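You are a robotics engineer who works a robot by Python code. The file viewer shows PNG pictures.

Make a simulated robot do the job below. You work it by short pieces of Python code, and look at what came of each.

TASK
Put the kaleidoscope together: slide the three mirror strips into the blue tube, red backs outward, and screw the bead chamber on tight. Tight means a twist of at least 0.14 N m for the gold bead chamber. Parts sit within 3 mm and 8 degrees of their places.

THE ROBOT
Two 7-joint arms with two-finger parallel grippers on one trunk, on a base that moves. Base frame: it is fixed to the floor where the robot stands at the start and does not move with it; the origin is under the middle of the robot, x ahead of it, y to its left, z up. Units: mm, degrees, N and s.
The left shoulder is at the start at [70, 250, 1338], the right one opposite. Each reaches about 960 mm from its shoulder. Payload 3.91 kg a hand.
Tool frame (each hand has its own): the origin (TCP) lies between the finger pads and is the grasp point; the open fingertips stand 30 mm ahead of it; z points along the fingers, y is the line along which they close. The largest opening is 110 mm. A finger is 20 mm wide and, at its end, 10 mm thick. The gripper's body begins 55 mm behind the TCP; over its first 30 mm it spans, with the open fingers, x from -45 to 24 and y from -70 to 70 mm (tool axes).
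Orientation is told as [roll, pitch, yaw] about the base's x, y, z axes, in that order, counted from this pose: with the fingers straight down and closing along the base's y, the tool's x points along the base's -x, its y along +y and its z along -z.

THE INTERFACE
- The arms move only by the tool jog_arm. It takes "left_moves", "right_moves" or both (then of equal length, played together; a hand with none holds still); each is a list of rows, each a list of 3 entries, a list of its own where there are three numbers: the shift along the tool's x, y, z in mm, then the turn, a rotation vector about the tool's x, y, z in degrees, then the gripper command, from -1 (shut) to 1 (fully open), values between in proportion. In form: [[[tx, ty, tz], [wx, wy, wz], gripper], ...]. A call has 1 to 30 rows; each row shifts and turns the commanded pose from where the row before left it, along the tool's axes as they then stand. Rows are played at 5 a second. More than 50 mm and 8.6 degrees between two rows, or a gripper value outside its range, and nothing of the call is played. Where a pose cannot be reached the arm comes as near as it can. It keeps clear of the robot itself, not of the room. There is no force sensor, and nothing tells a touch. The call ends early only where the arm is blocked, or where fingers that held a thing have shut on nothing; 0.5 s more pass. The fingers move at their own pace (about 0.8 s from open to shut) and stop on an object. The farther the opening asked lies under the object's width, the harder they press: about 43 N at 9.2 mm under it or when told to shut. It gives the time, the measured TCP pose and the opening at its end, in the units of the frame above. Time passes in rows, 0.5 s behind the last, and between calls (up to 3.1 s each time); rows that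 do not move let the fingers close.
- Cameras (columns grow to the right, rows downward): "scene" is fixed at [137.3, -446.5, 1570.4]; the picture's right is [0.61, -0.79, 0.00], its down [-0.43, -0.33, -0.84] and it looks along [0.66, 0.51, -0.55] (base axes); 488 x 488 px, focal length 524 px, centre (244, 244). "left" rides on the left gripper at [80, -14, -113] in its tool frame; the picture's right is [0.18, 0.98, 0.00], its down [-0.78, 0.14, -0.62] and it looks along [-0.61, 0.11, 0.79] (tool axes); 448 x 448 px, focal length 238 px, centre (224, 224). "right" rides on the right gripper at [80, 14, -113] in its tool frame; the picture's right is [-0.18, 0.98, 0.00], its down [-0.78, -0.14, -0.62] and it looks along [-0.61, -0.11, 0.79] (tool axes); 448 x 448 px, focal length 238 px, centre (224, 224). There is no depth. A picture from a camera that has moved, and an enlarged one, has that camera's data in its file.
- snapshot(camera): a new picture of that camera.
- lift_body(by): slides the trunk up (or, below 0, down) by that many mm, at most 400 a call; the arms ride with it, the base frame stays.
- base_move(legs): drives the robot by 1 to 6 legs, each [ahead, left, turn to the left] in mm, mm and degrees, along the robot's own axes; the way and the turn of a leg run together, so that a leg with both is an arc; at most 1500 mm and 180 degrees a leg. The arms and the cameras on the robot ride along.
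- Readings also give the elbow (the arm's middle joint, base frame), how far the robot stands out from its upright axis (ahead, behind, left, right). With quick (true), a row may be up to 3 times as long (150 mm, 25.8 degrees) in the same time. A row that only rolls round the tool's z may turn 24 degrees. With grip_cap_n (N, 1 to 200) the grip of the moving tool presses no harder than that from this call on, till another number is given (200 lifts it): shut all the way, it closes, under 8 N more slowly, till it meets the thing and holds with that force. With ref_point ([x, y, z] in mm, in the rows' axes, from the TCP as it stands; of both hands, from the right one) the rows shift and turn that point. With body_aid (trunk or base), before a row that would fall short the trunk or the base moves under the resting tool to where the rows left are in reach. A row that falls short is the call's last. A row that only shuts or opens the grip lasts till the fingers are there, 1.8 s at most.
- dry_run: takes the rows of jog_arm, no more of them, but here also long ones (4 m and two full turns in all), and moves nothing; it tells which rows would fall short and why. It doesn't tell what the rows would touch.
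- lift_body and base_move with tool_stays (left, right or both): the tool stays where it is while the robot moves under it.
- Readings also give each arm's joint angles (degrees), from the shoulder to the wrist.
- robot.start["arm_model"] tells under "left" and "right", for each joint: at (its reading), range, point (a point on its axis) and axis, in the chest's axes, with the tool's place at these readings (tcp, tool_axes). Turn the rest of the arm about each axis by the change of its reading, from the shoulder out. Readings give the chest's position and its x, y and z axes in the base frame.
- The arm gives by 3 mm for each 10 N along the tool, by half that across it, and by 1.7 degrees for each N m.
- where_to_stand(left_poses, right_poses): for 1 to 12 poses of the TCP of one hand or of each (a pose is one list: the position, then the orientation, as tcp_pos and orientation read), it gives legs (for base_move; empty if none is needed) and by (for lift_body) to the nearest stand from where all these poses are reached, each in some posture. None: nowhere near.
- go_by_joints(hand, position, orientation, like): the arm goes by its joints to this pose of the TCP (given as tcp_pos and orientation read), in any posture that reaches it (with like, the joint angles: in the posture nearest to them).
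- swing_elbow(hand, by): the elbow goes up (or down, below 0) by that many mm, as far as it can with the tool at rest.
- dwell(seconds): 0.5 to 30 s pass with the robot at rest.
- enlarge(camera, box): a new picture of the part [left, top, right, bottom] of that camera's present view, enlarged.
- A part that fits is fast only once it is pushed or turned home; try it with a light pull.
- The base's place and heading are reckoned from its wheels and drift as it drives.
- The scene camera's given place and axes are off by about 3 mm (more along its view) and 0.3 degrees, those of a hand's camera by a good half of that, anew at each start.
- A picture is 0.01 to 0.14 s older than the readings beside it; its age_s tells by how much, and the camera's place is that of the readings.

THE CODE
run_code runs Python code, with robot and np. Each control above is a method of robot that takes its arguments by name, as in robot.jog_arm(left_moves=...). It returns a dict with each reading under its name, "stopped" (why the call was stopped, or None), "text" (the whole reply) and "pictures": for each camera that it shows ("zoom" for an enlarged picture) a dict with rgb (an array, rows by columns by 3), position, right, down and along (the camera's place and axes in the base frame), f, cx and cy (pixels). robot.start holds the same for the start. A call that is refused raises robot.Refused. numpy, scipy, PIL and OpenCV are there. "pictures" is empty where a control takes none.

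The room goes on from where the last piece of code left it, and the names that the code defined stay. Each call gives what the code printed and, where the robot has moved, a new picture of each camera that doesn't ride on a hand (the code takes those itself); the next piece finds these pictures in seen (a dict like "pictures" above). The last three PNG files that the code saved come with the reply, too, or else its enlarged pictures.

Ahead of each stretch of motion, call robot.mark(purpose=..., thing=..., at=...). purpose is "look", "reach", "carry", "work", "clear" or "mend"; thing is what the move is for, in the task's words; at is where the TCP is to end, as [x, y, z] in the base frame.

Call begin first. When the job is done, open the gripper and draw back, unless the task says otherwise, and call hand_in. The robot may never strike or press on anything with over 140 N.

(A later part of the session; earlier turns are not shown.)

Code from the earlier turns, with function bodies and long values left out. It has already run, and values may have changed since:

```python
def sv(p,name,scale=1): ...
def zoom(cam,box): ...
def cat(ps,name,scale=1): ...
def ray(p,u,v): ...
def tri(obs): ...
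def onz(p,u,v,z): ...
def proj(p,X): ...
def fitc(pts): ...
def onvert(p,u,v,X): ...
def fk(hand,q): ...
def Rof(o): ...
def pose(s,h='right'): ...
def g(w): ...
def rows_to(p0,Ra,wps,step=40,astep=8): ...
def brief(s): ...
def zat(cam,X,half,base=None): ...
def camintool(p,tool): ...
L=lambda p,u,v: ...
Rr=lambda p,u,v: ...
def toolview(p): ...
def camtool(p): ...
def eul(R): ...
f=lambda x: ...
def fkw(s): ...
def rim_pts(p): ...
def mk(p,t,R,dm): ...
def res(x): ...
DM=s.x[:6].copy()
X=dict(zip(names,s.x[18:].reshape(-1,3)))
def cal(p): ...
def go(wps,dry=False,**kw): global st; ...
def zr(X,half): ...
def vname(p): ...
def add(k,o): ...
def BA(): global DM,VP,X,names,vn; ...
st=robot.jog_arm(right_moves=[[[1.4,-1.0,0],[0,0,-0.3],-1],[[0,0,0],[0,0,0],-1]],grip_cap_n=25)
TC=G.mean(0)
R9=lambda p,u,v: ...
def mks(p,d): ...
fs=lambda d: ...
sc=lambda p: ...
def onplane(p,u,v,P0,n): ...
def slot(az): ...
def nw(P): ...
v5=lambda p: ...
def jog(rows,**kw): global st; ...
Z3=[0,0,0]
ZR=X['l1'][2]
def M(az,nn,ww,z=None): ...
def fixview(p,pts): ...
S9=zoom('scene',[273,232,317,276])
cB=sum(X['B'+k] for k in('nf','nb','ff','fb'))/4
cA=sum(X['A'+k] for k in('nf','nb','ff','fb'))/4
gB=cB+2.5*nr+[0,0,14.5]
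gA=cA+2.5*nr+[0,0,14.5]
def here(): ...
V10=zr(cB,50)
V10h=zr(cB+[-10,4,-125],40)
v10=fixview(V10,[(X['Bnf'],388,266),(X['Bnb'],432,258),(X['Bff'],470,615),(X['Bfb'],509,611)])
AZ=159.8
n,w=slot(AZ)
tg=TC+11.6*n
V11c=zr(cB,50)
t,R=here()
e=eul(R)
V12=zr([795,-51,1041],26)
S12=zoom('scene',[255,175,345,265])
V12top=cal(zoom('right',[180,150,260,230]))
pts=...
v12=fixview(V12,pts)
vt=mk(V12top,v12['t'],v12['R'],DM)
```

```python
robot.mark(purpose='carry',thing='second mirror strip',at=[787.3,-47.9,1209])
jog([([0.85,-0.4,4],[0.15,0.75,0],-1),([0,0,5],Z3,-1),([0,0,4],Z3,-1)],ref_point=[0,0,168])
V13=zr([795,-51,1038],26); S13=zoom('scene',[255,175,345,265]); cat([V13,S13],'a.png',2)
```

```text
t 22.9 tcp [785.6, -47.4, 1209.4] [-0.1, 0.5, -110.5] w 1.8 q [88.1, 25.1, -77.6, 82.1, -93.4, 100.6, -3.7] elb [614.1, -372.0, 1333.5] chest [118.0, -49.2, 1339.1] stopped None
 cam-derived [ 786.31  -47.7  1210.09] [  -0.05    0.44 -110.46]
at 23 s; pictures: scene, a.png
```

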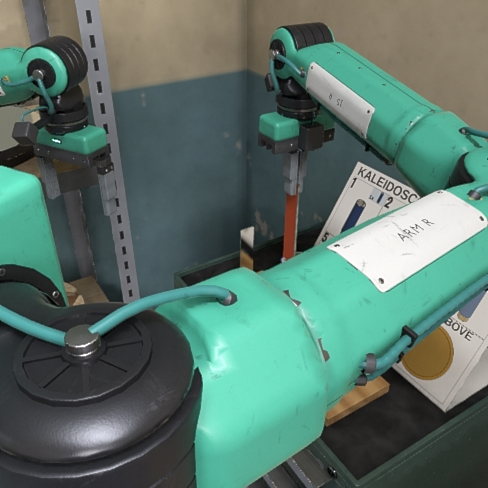

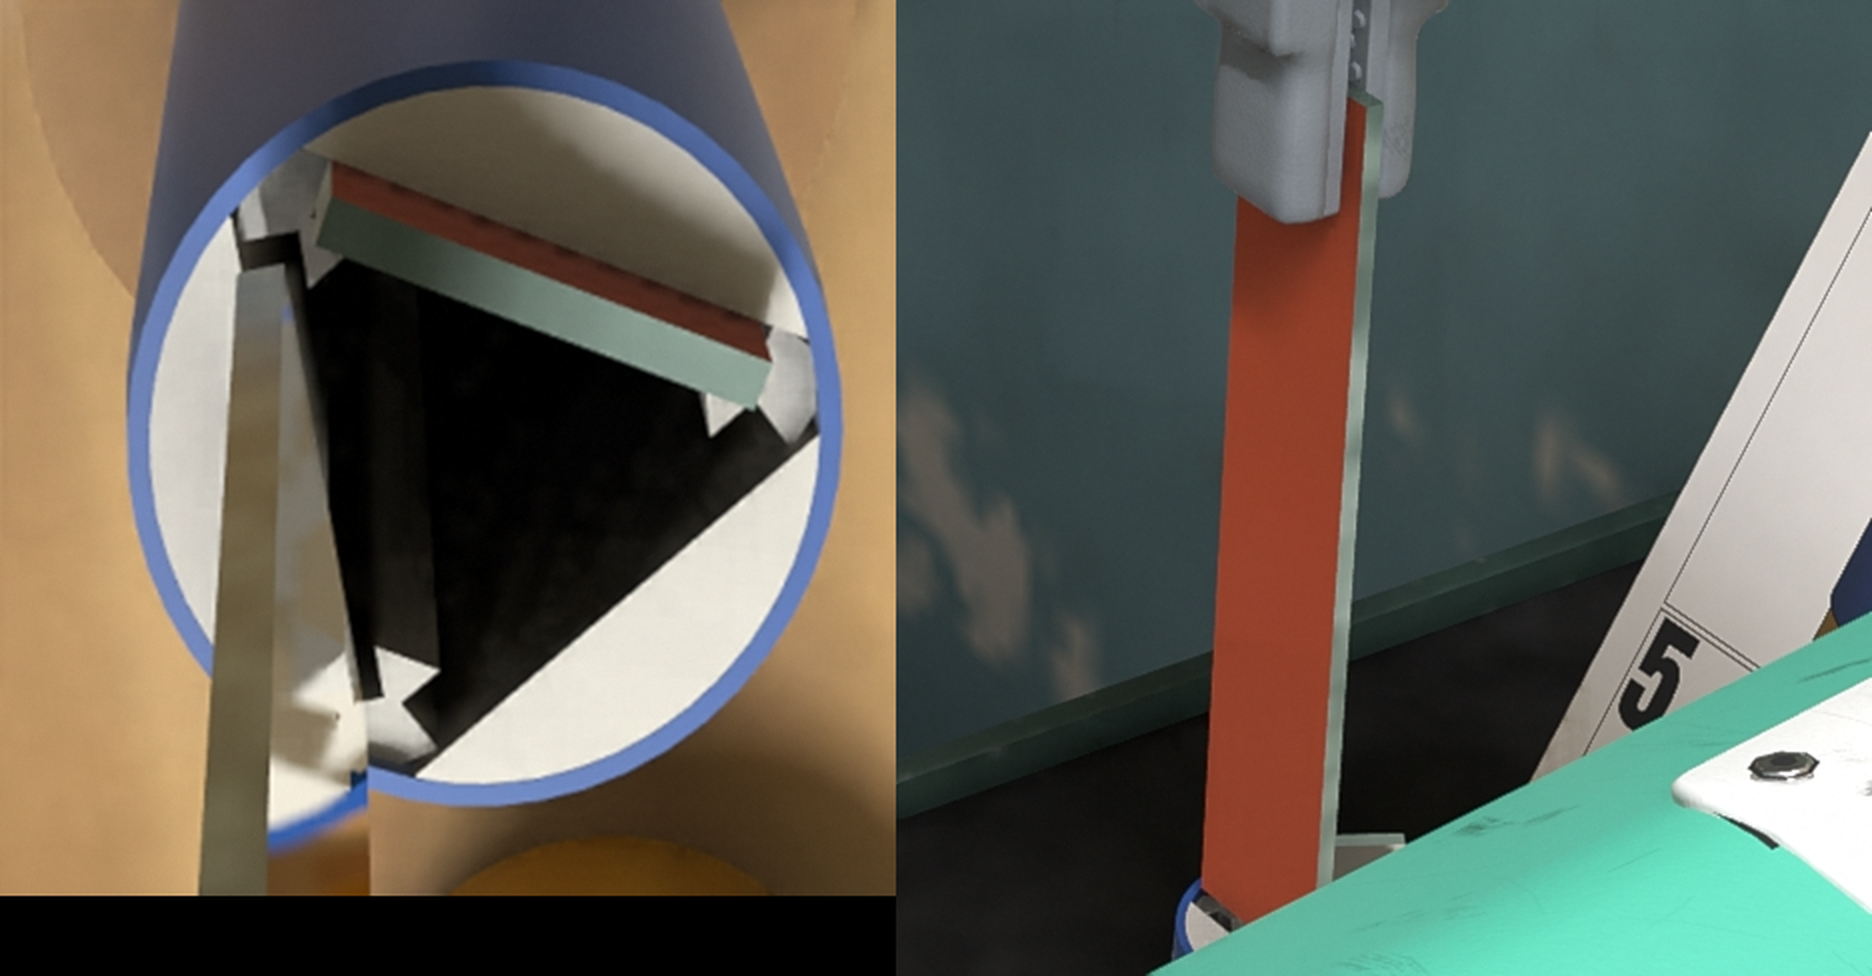

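```python
pts=[(X['g_lf_a'],310,289),(X['g_lr_a'],376,645),(X['g_lr_b'],441,668),(X['g_fr_a'],710,439),(M(AZ,9.75,-15.45),298,231),(M(AZ,13.6,-15.45),242,241),(M(AZ,9.66,15.5),384,697)]
v13=fixview(V13,pts)
print('tcp',nw(v13['t']),eul(v13['R']))
print('slot',[nw(onz(v13,u/2,v/2,TC[2])) for _,u,v in pts])
for z in (1040,1041.5,1043): print(z,[nw(onz(v13,u/2,v/2,z)) for u,v in [(236,273),(285,264),(366,715)]])
for nn in (13.5,14.5): print('scene',[nw(onplane(sc(S13),(u-896)/2,v/2,TC+nn*n,n)) for u,v in [(1202,890),(1238,200),(1366,107),(1317,885)]])
T_=tri([(v13,236/2,273/2),(sc(S13),(1202-896)/2,890/2)]); print('tri bottom',nw(T_[0]),T_[1])
vt=mk(V12top,v13['t'],v13['R'],DM); T_=tri([(vt,(1283-896)/2,372/2),(sc(S13),(1366-896)/2,107/2)])
print('top',[nw(onz(vt,(u-896)/2,v/2,v13['t'][2]-12.5)) for u,v in [(1283,372),(1339,364)]])
```

```text
view fix [ 1.35  0.64 -0.71  0.01  0.01  0.02] 15.4
tcp [  11.54   -0.13 1209.67] [  -0.02    0.38 -110.4 ]
slot [array([   9.75,  -11.84, 1035.69]), array([   9.58,   11.87, 1035.69]), array([   5.39,   14.27, 1035.69]), array([ -15.04,    2.48, 1035.69]), array([   9.86,  -15.5 , 1035.69]), array([  13.59,  -15.57, 1035.69]), array([   9.66,   15.52, 1035.69])]
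1040 [array([  14.08,  -14.7 , 1040.  ]), array([  10.85,  -14.65, 1040.  ]), array([  10.9 ,   15.09, 1040.  ])]
1041.5 [array([  13.99,  -15.05, 1041.5 ]), array([  10.77,  -15.  , 1041.5 ]), array([  10.82,   14.59, 1041.5 ])]
1043 [array([  13.89,  -15.39, 1043.  ]), array([  10.69,  -15.34, 1043.  ]), array([  10.73,   14.09, 1043.  ])]
scene [array([  13.5 ,  -15.22, 1041.19]), array([  13.5 ,  -15.21, 1169.39]), array([  13.5 ,   14.28, 1197.8 ]), array([  13.5 ,   14.73, 1059.66])]
scene [array([  14.5 ,  -13.92, 1042.31]), array([  14.5 ,  -13.91, 1170.24]), array([  14.5 ,   15.52, 1198.59]), array([  14.5 ,   15.97, 1060.74])]
tri bottom [  13.88  -14.96 1041.47] [0.14, 0.14]
top [array([  13.58,  -14.98, 1197.17]), array([  10.56,  -14.9 , 1197.17])]
at 23 s; pictures: none, as the robot has not moved
```

```python
robot.mark(purpose='work',thing='second mirror strip',at=[787.3,-47.9,1207])
jog([([0,0.6,2.5],Z3,-1)])
V14=zr([795,-51,1038],26); S14=zoom('scene',[270,235,310,275]); cat([V14,S14],'a.png',2)
```

```text
t 23.6 tcp [784.5, -48.3, 1207.9] [-0.2, 0.5, -110.5] w 1.8 q [87.9, 25.1, -77.7, 82.1, -93.5, 100.5, -3.7] elb [613.3, -375.7, 1331.1] chest [117.9, -49.3, 1339.1] stopped None
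 cam-derived [ 786.1   -48.94 1208.17] [  -0.12    0.42 -110.43]
at 24 s; pictures: scene, a.png
```

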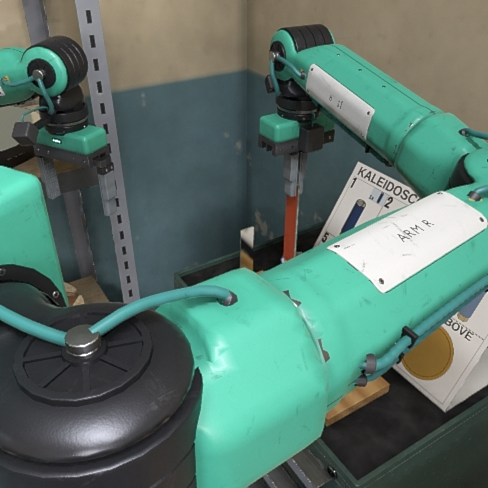

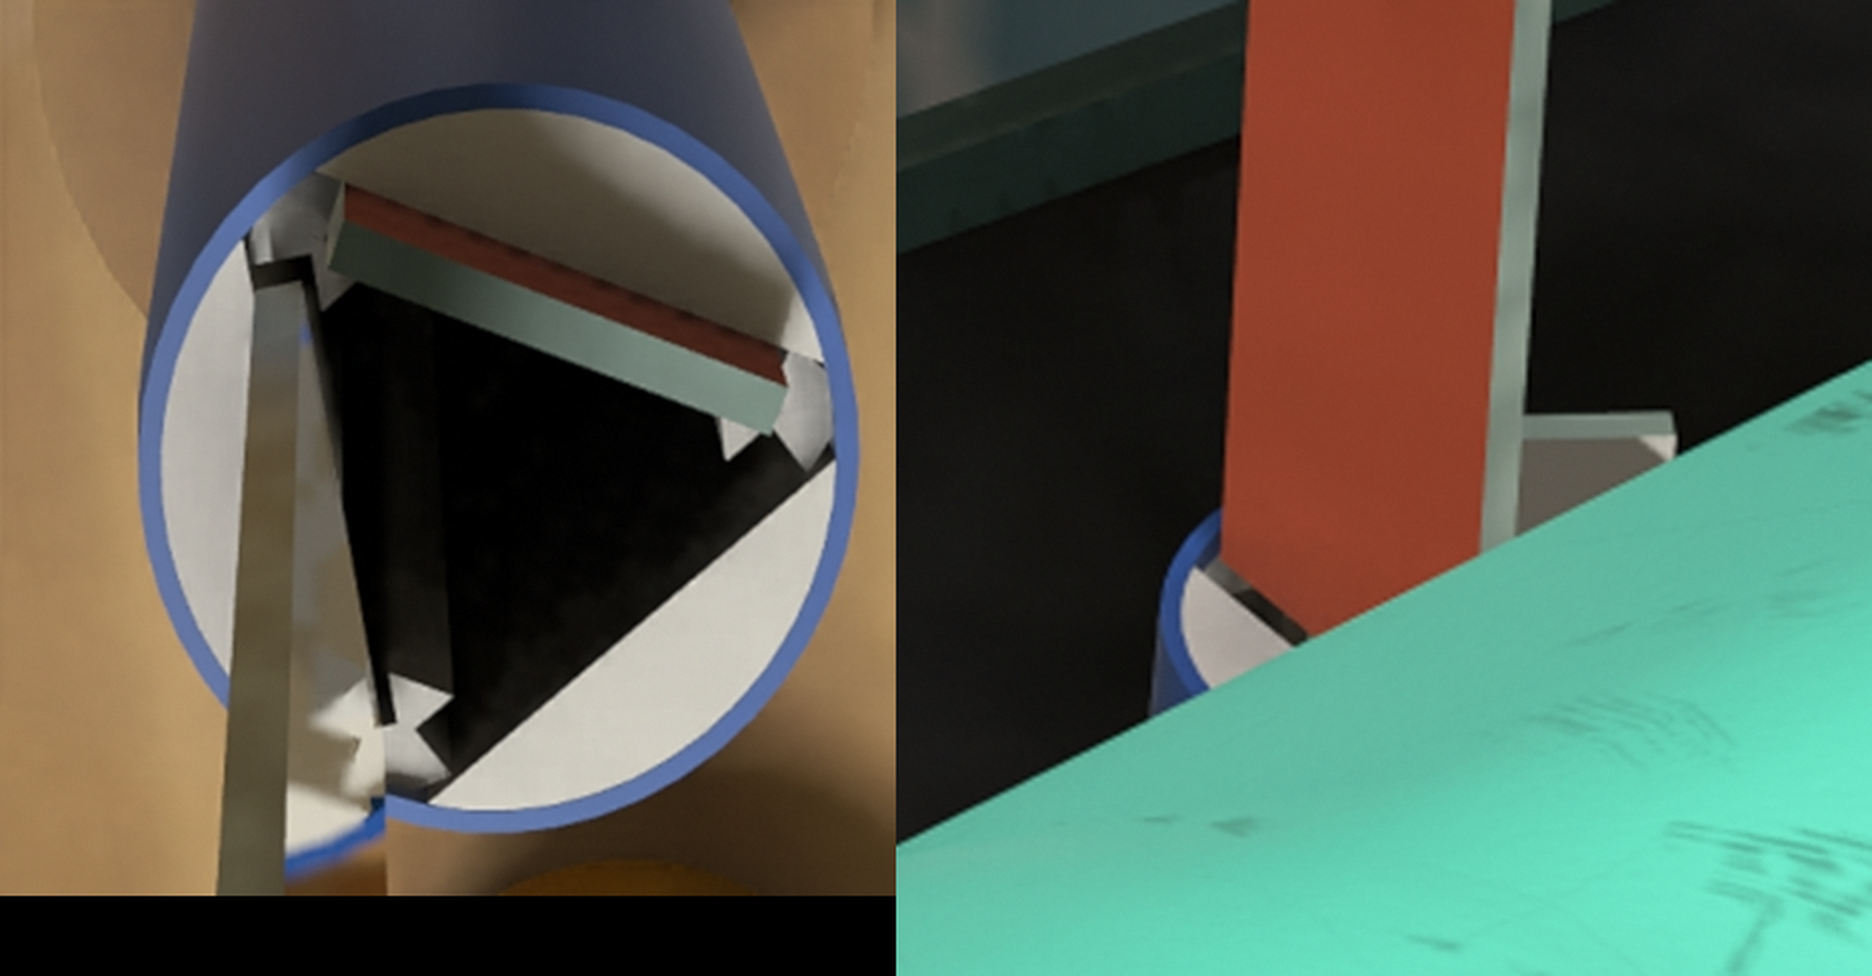

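```python
pts=[(X['g_lf_a'],323,313),(X['g_lr_a'],389,672),(X['g_lr_b'],455,695),(X['g_fr_a'],726,463),(M(AZ,9.75,-15.45),311,255),(M(AZ,13.6,-15.45),254,265),(M(AZ,9.66,15.5),397,723)]
v14=fixview(V14,pts)
print('tcp',nw(v14['t']),eul(v14['R']))
print('slot',[nw(onz(v14,u/2,v/2,TC[2])) for _,u,v in pts])
T_=tri([(v14,254/2,290/2),(sc(S14),(1221-896)/2,554/2)]); print('tri bottom',nw(T_[0]),T_[1])
z=T_[0][2]; print([nw(onz(v14,u/2,v/2,z)) for u,v in [(254,290),(303,281),(382,735)]], 'wall',nw(onz(v14,244/2,237/2,ZR)))
```

```text
view fix [ 0.9   1.93 -0.8   0.02  0.01  0.  ] 13.51
tcp [  11.21    0.06 1207.23] [  -0.05    0.36 -110.36]
slot [array([   9.77,  -11.81, 1035.69]), array([   9.63,   11.95, 1035.69]), array([   5.41,   14.34, 1035.69]), array([ -15.03,    2.42, 1035.69]), array([   9.87,  -15.44, 1035.69]), array([  13.64,  -15.53, 1035.69]), array([   9.71,   15.51, 1035.69])]
tri bottom [  13.55  -14.94 1039.99] [0.13, 0.13]
[array([  13.66,  -15.02, 1039.99]), array([  10.45,  -14.97, 1039.99]), array([  10.65,   14.7 , 1039.99])] wall [  13.83  -17.69 1037.43]
at 24 s; pictures: none, as the robot has not moved
```

```python
robot.mark(purpose='work',thing='second mirror strip',at=[787.6,-48,1198])
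jog([([0,0.35,1],Z3,-1),([0,0,2],Z3,-1),([0,0,2.5],Z3,-1),([0,0,3.5],Z3,-1)])
V15=zr([795,-51,1038],26); S15=zoom('scene',[255,175,345,265]); cat([V15,S15],'a.png',2)
```

```text
t 24.8 tcp [785.1, -50.3, 1197.2] [-0.1, 0.5, -110.6] w 1.8 q [87.1, 25.4, -78.0, 82.4, -94.1, 99.7, -3.8] elb [613.3, -376.0, 1326.7] chest [118.6, -48.6, 1339.4] stopped None
 cam-derived [ 785.57  -49.9  1197.23] [  -0.1     0.45 -110.48]
at 25 s; pictures: scene, a.png
```

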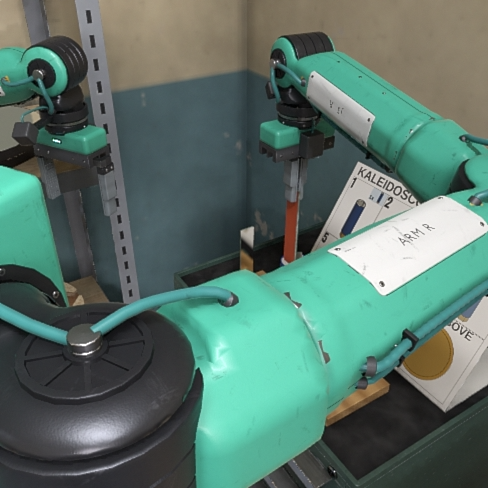

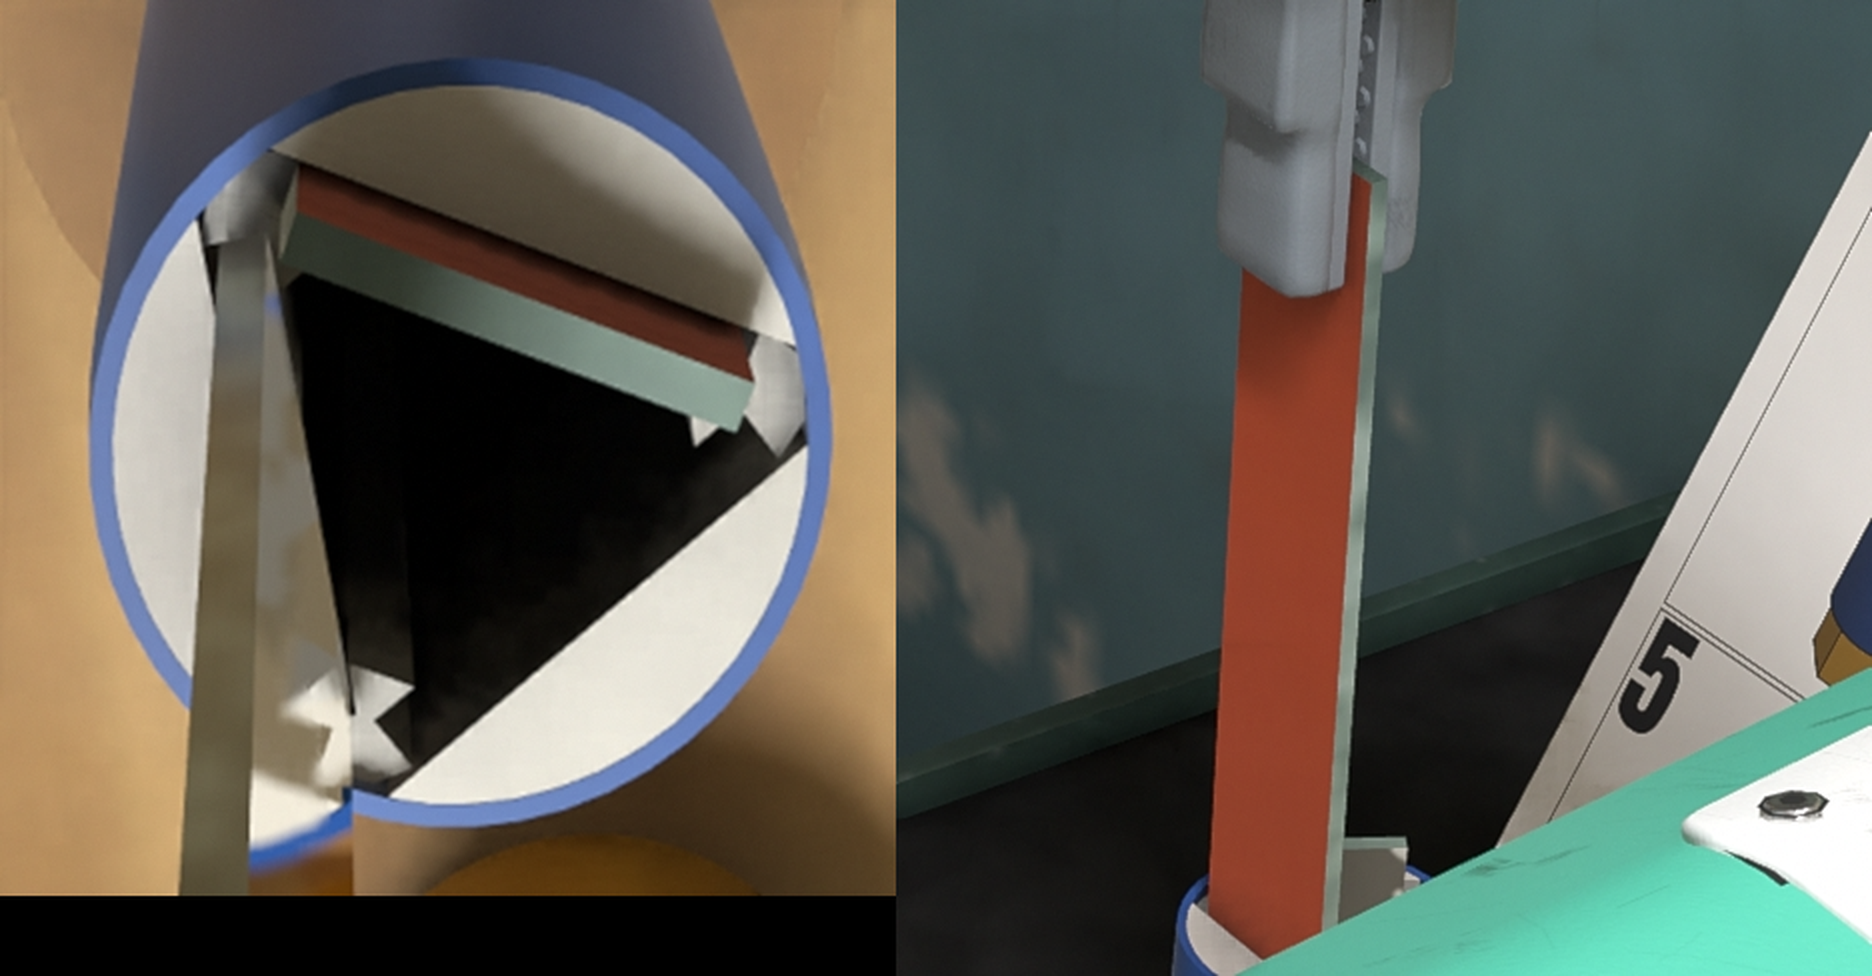

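```python
robot.mark(purpose='work',thing='second mirror strip',at=[787.3,-48,1080])
jog([([0.2,0,6],Z3,-1),([0.2,0,9],Z3,-1)]+[([-0.1,0,13.3],Z3,-1)]*7+[([0,0,6],Z3,-1),([0,0,3],Z3,-1)])
V16=zr([795,-51,1040],64); S16=zoom('scene',[273,232,317,276]); cat([V16,S16],'a.png',2)
```

```text
t 27.5 tcp [785.8, -49.2, 1081.5] [-0.2, 0.5, -110.6] w 1.8 q [78.6, 25.6, -82.2, 81.9, -100.6, 90.6, -4.7] elb [602.9, -377.6, 1269.6] chest [118.5, -48.5, 1339.4] stopped None
 cam-derived [ 786.81  -49.07 1082.16] [  -0.14    0.46 -110.51]
at 28 s; pictures: scene, a.png
```

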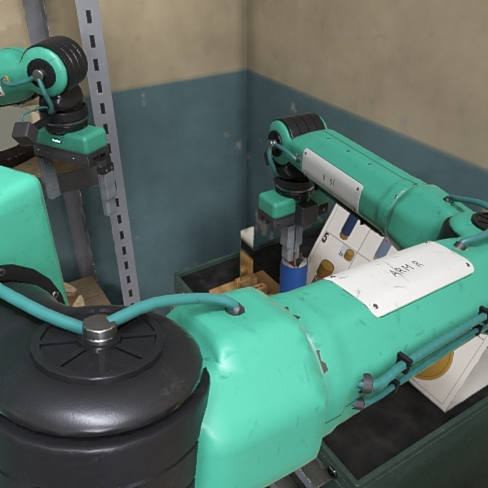

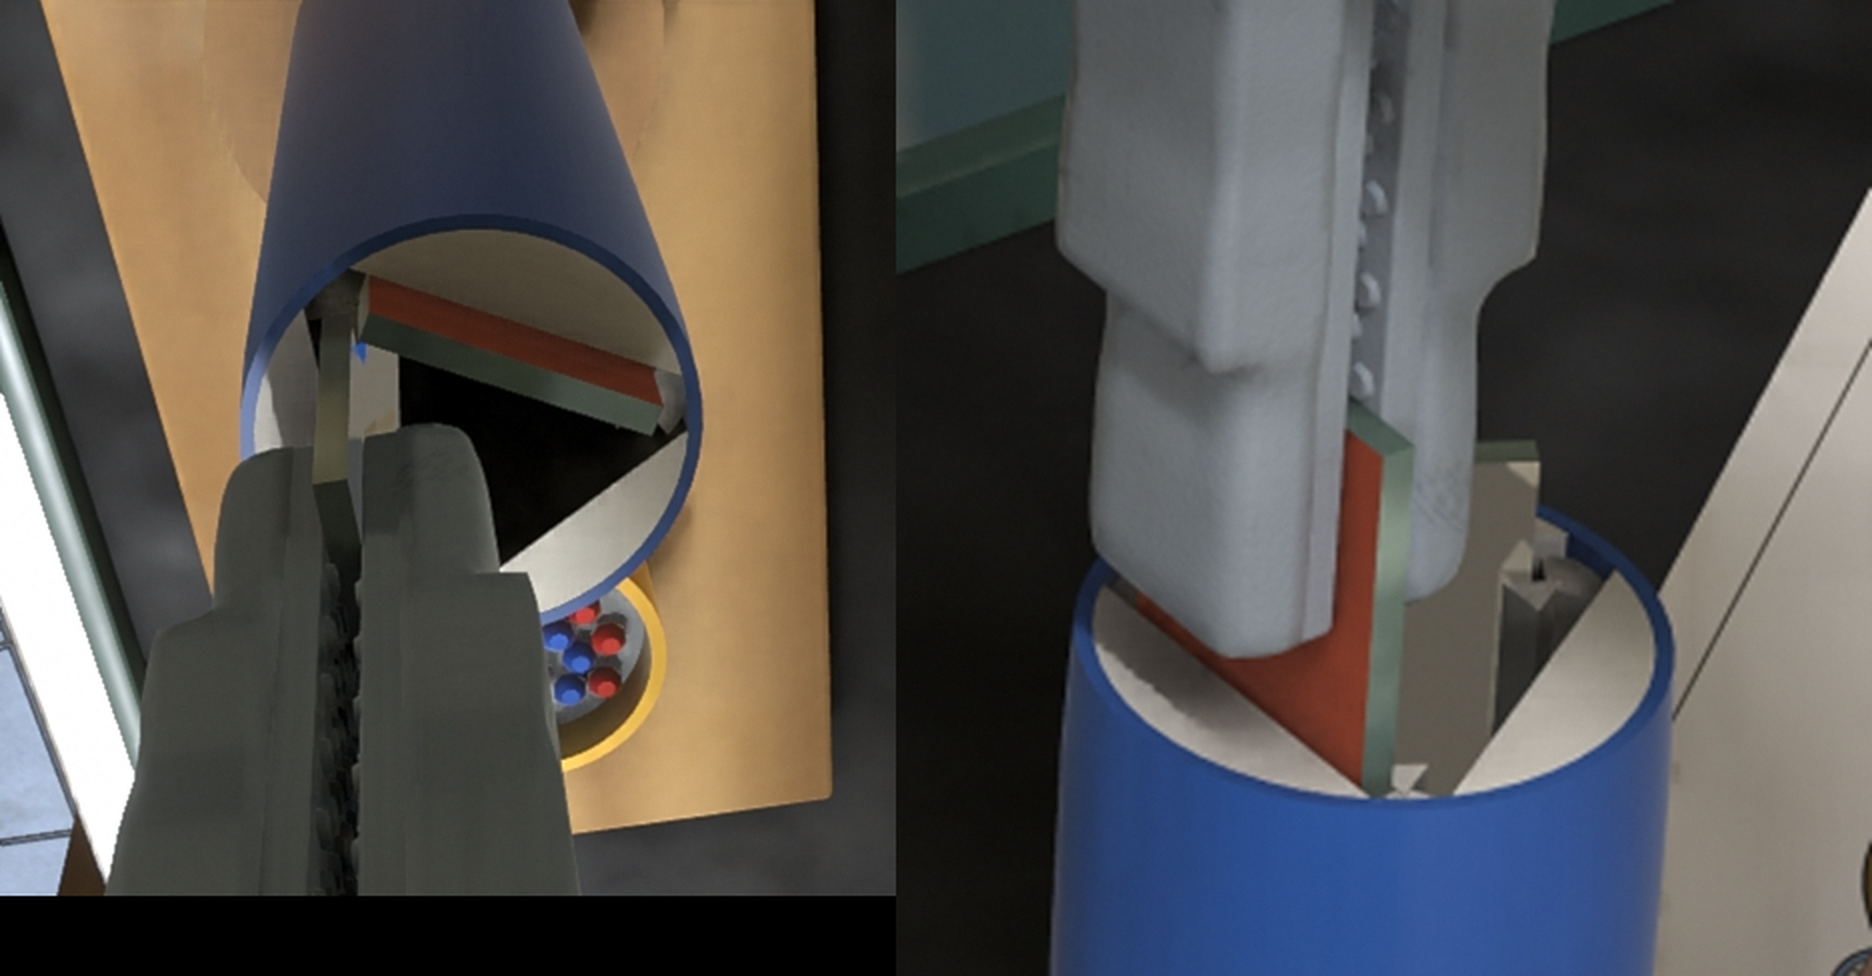

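```python
robot.mark(purpose='clear',thing='second mirror strip',at=[787,-48,1080])
jog([([0,0,1.5],Z3,g(24))])
V17=zr([797,-51,1040],64); S17=zoom('scene',[273,232,317,276]); cat([V17,S17],'a.png',2)
t,R=here()
robot.mark(purpose='reach',thing='third mirror strip',at=gA.round(1).tolist())
go([(t+[0,0,26],[0,0,-110],g(24),26),(gA+[-6,-14,48],[0,0,-27],g(24),30),(gA+[0,0,26],[0,0,-20.4],g(24),30),(gA,[0,0,-20.4],g(24),13)])
V18=zr(cA,50); V18h=zr(cA+[-10,4,-125],40); cat([V18,V18h],'b.png',2)
```

```text
t 28.3 tcp [786.6, -49.8, 1080.0] [-0.2, 0.5, -110.6] w 23.9 q [78.5, 25.6, -82.3, 81.8, -100.6, 90.6, -4.8] elb [606.2, -379.7, 1270.3] chest [118.5, -48.6, 1339.4] stopped None
 cam-derived [ 786.71  -50.31 1080.22] [  -0.1     0.46 -110.44]
t 31.9 tcp [851.5, 102.6, 1036.3] [-0.1, 0.0, -20.0] w 23.9 q [80.0, -3.8, -87.6, 37.8, -98.7, 83.8, -108.6] elb [602.2, -175.0, 1272.8] chest [117.5, -47.6, 1340.0] stopped None
 cam-derived [ 852.01  102.09 1036.64] [ -0.03  -0.03 -19.94] miss [-1.87  3.87 -0.28]
at 32 s; pictures: scene, a.png, b.png
```

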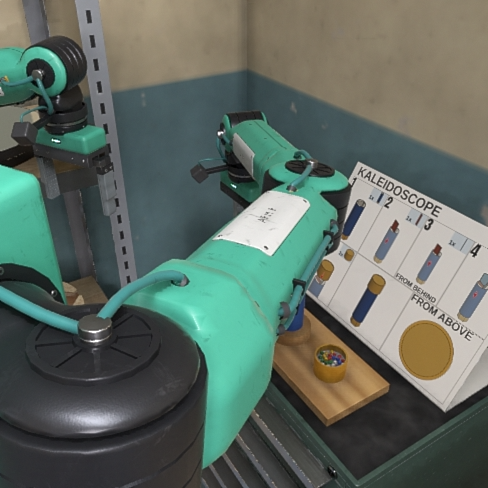

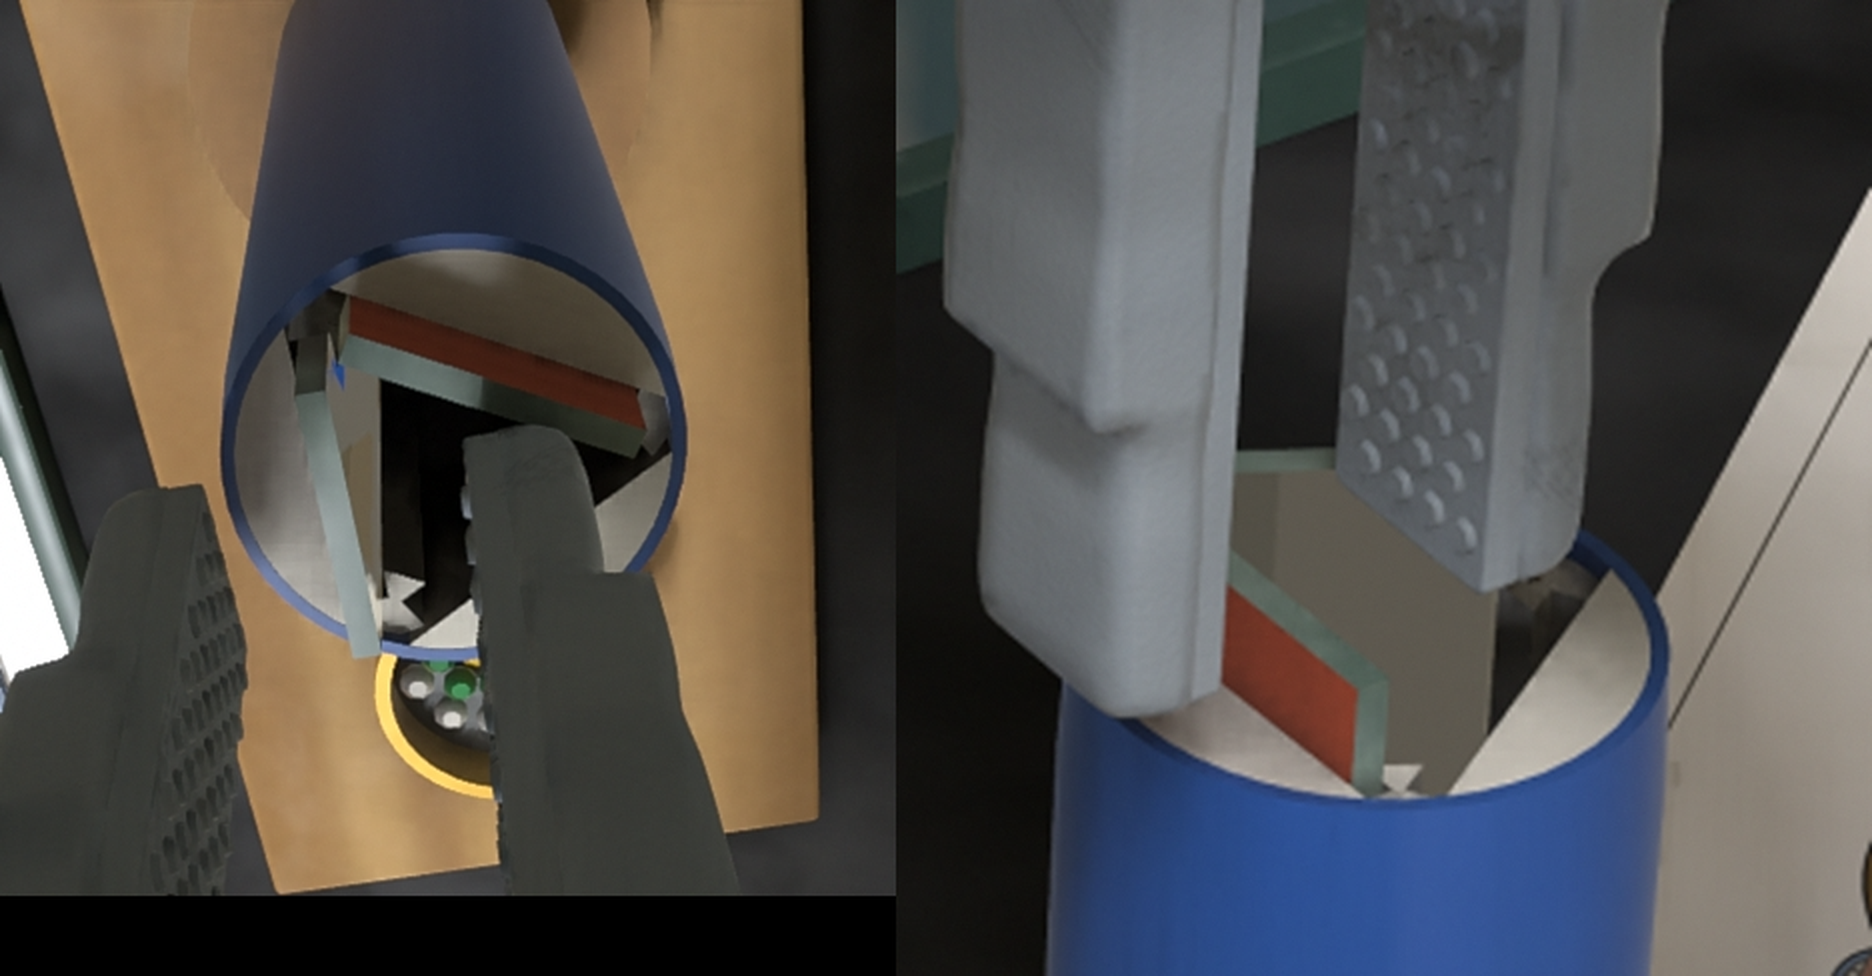

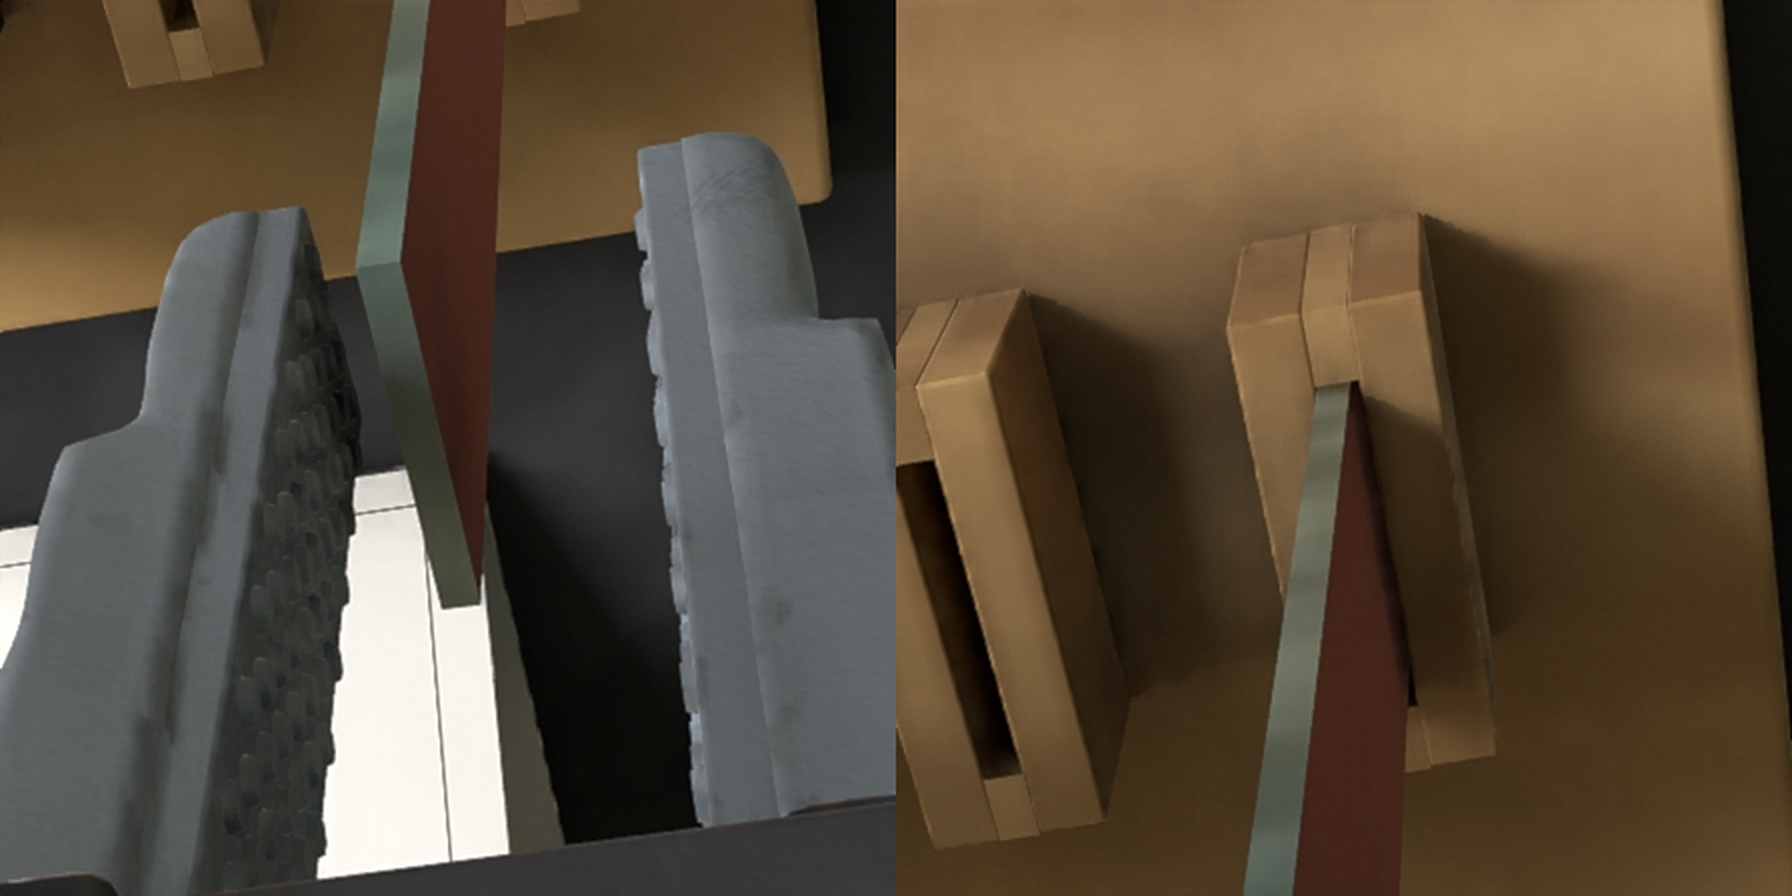

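```python
print('strip2 top',nw(onplane(sc(S17),(1357-896)/2,688/2,TC+13.3*n,n)))
v18=fixview(V18,[(X['Anf'],356,268),(X['Anb'],402,261),(X['Aff'],441,608),(X['Afb'],480,604)])
print(v18['t'],eul(v18['R']),'goal in tool',v18['R'].T@(gA-v18['t']))
print('base nf in tool',v18['R'].T@(onz(mk(V18h,v18['t'],v18['R'],DM),(1317-896)/2,388/2,896.5)-v18['t']), 'top nf',v18['R'].T@(X['Anf']-v18['t']))
AZ=-80.2; n,w=slot(AZ); tg=TC+11.6*n; print(tg)
t,R=here()
go([(gA+[0,0,40],eul(R),-1,20),(gA+[0,0,165],[0,0,-75],-1,40),([830,35,1233],[0,0,-115],-1,40),([801,-60,1232],[0,0,-163],-1,25),([800,-63.3,1224],[0,0,-170.2],-1,10)],dry=True)
```

```text
strip2 top [  13.3    15.55 1046.49]
view fix [ 0.78  1.47  0.44 -0.   -0.01 -0.02] 2.93
[ 852.3   102.64 1037.02] [  0.05  -0.08 -19.9 ] goal in tool [-2.99 -3.62  0.1 ]
base nf in tool [ 12.64  -5.45 140.5 ] top nf [12.12 -7.62 14.68]
[ 800.12  -63.29 1035.69]
23 every row is in reach
at 32 s; pictures: scene
```

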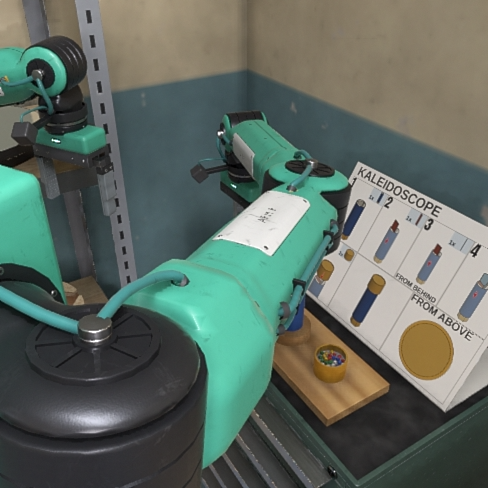

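```python
jog([([-2.8,-3.6,0.7],[0,0,0.4],g(20)),(Z3,Z3,-1)],grip_cap_n=25)
V19c=zr(cA,50)
def go0(wps,**kw):
    global st
    t,R=here(); rows=rows_to(t,Rof([0,0,eul(R)[2]]),wps)
    st=robot.jog_arm(right_moves=rows,**kw); brief(st); t2,R2_=here(); print(' est',t2,eul(R2_),'miss',t2-np.array(wps[-1][0]))
robot.mark(purpose='carry',thing='third mirror strip',at=[800,-63.3,1224])
t,R=here(); e=[0,0,eul(R)[2]]
if 0.3<st['right_grip_width']<4:
    go0([(t+[0,0,40],e,-1,20),(t+[0,0,165],[0,0,-68],-1,40),([830,35,1234],[0,0,-108],-1,40),([801,-60,1233],[0,0,-163],-1,25),([800,-63.3,1225],[0,0,-170.2],-1,10)])
V20=zr([798,-54,1041],26); S20=zoom('scene',[255,170,345,260]); V20top=cal(zoom('right',[180,150,260,230]))
cat([V20,S20],'a.png',2); cat([V19c,V20top],'b.png',2)
```

```text
t 33.9 tcp [854.1, 97.3, 1037.2] [0.0, 0.2, -20.5] w 1.9 q [80.0, -3.3, -87.6, 38.0, -98.6, 83.8, -108.6] elb [601.4, -175.8, 1272.0] chest [117.6, -47.7, 1340.0] stopped None
 cam-derived [ 854.71   98.3  1036.62] [  0.07   0.15 -20.45]
t 39.1 tcp [799.4, -65.4, 1223.5] [0.1, -0.2, -170.2] w 1.9 q [89.8, 25.9, -77.6, 79.8, -92.6, 102.1, 53.3] elb [610.6, -380.3, 1338.6] chest [118.5, -47.8, 1337.6] stopped None
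 est [ 798.93  -65.69 1224.68] [   0.2    -0.18 -170.22] miss [-1.07 -2.39 -0.32]
at 39 s; pictures: scene, a.png, b.png
```

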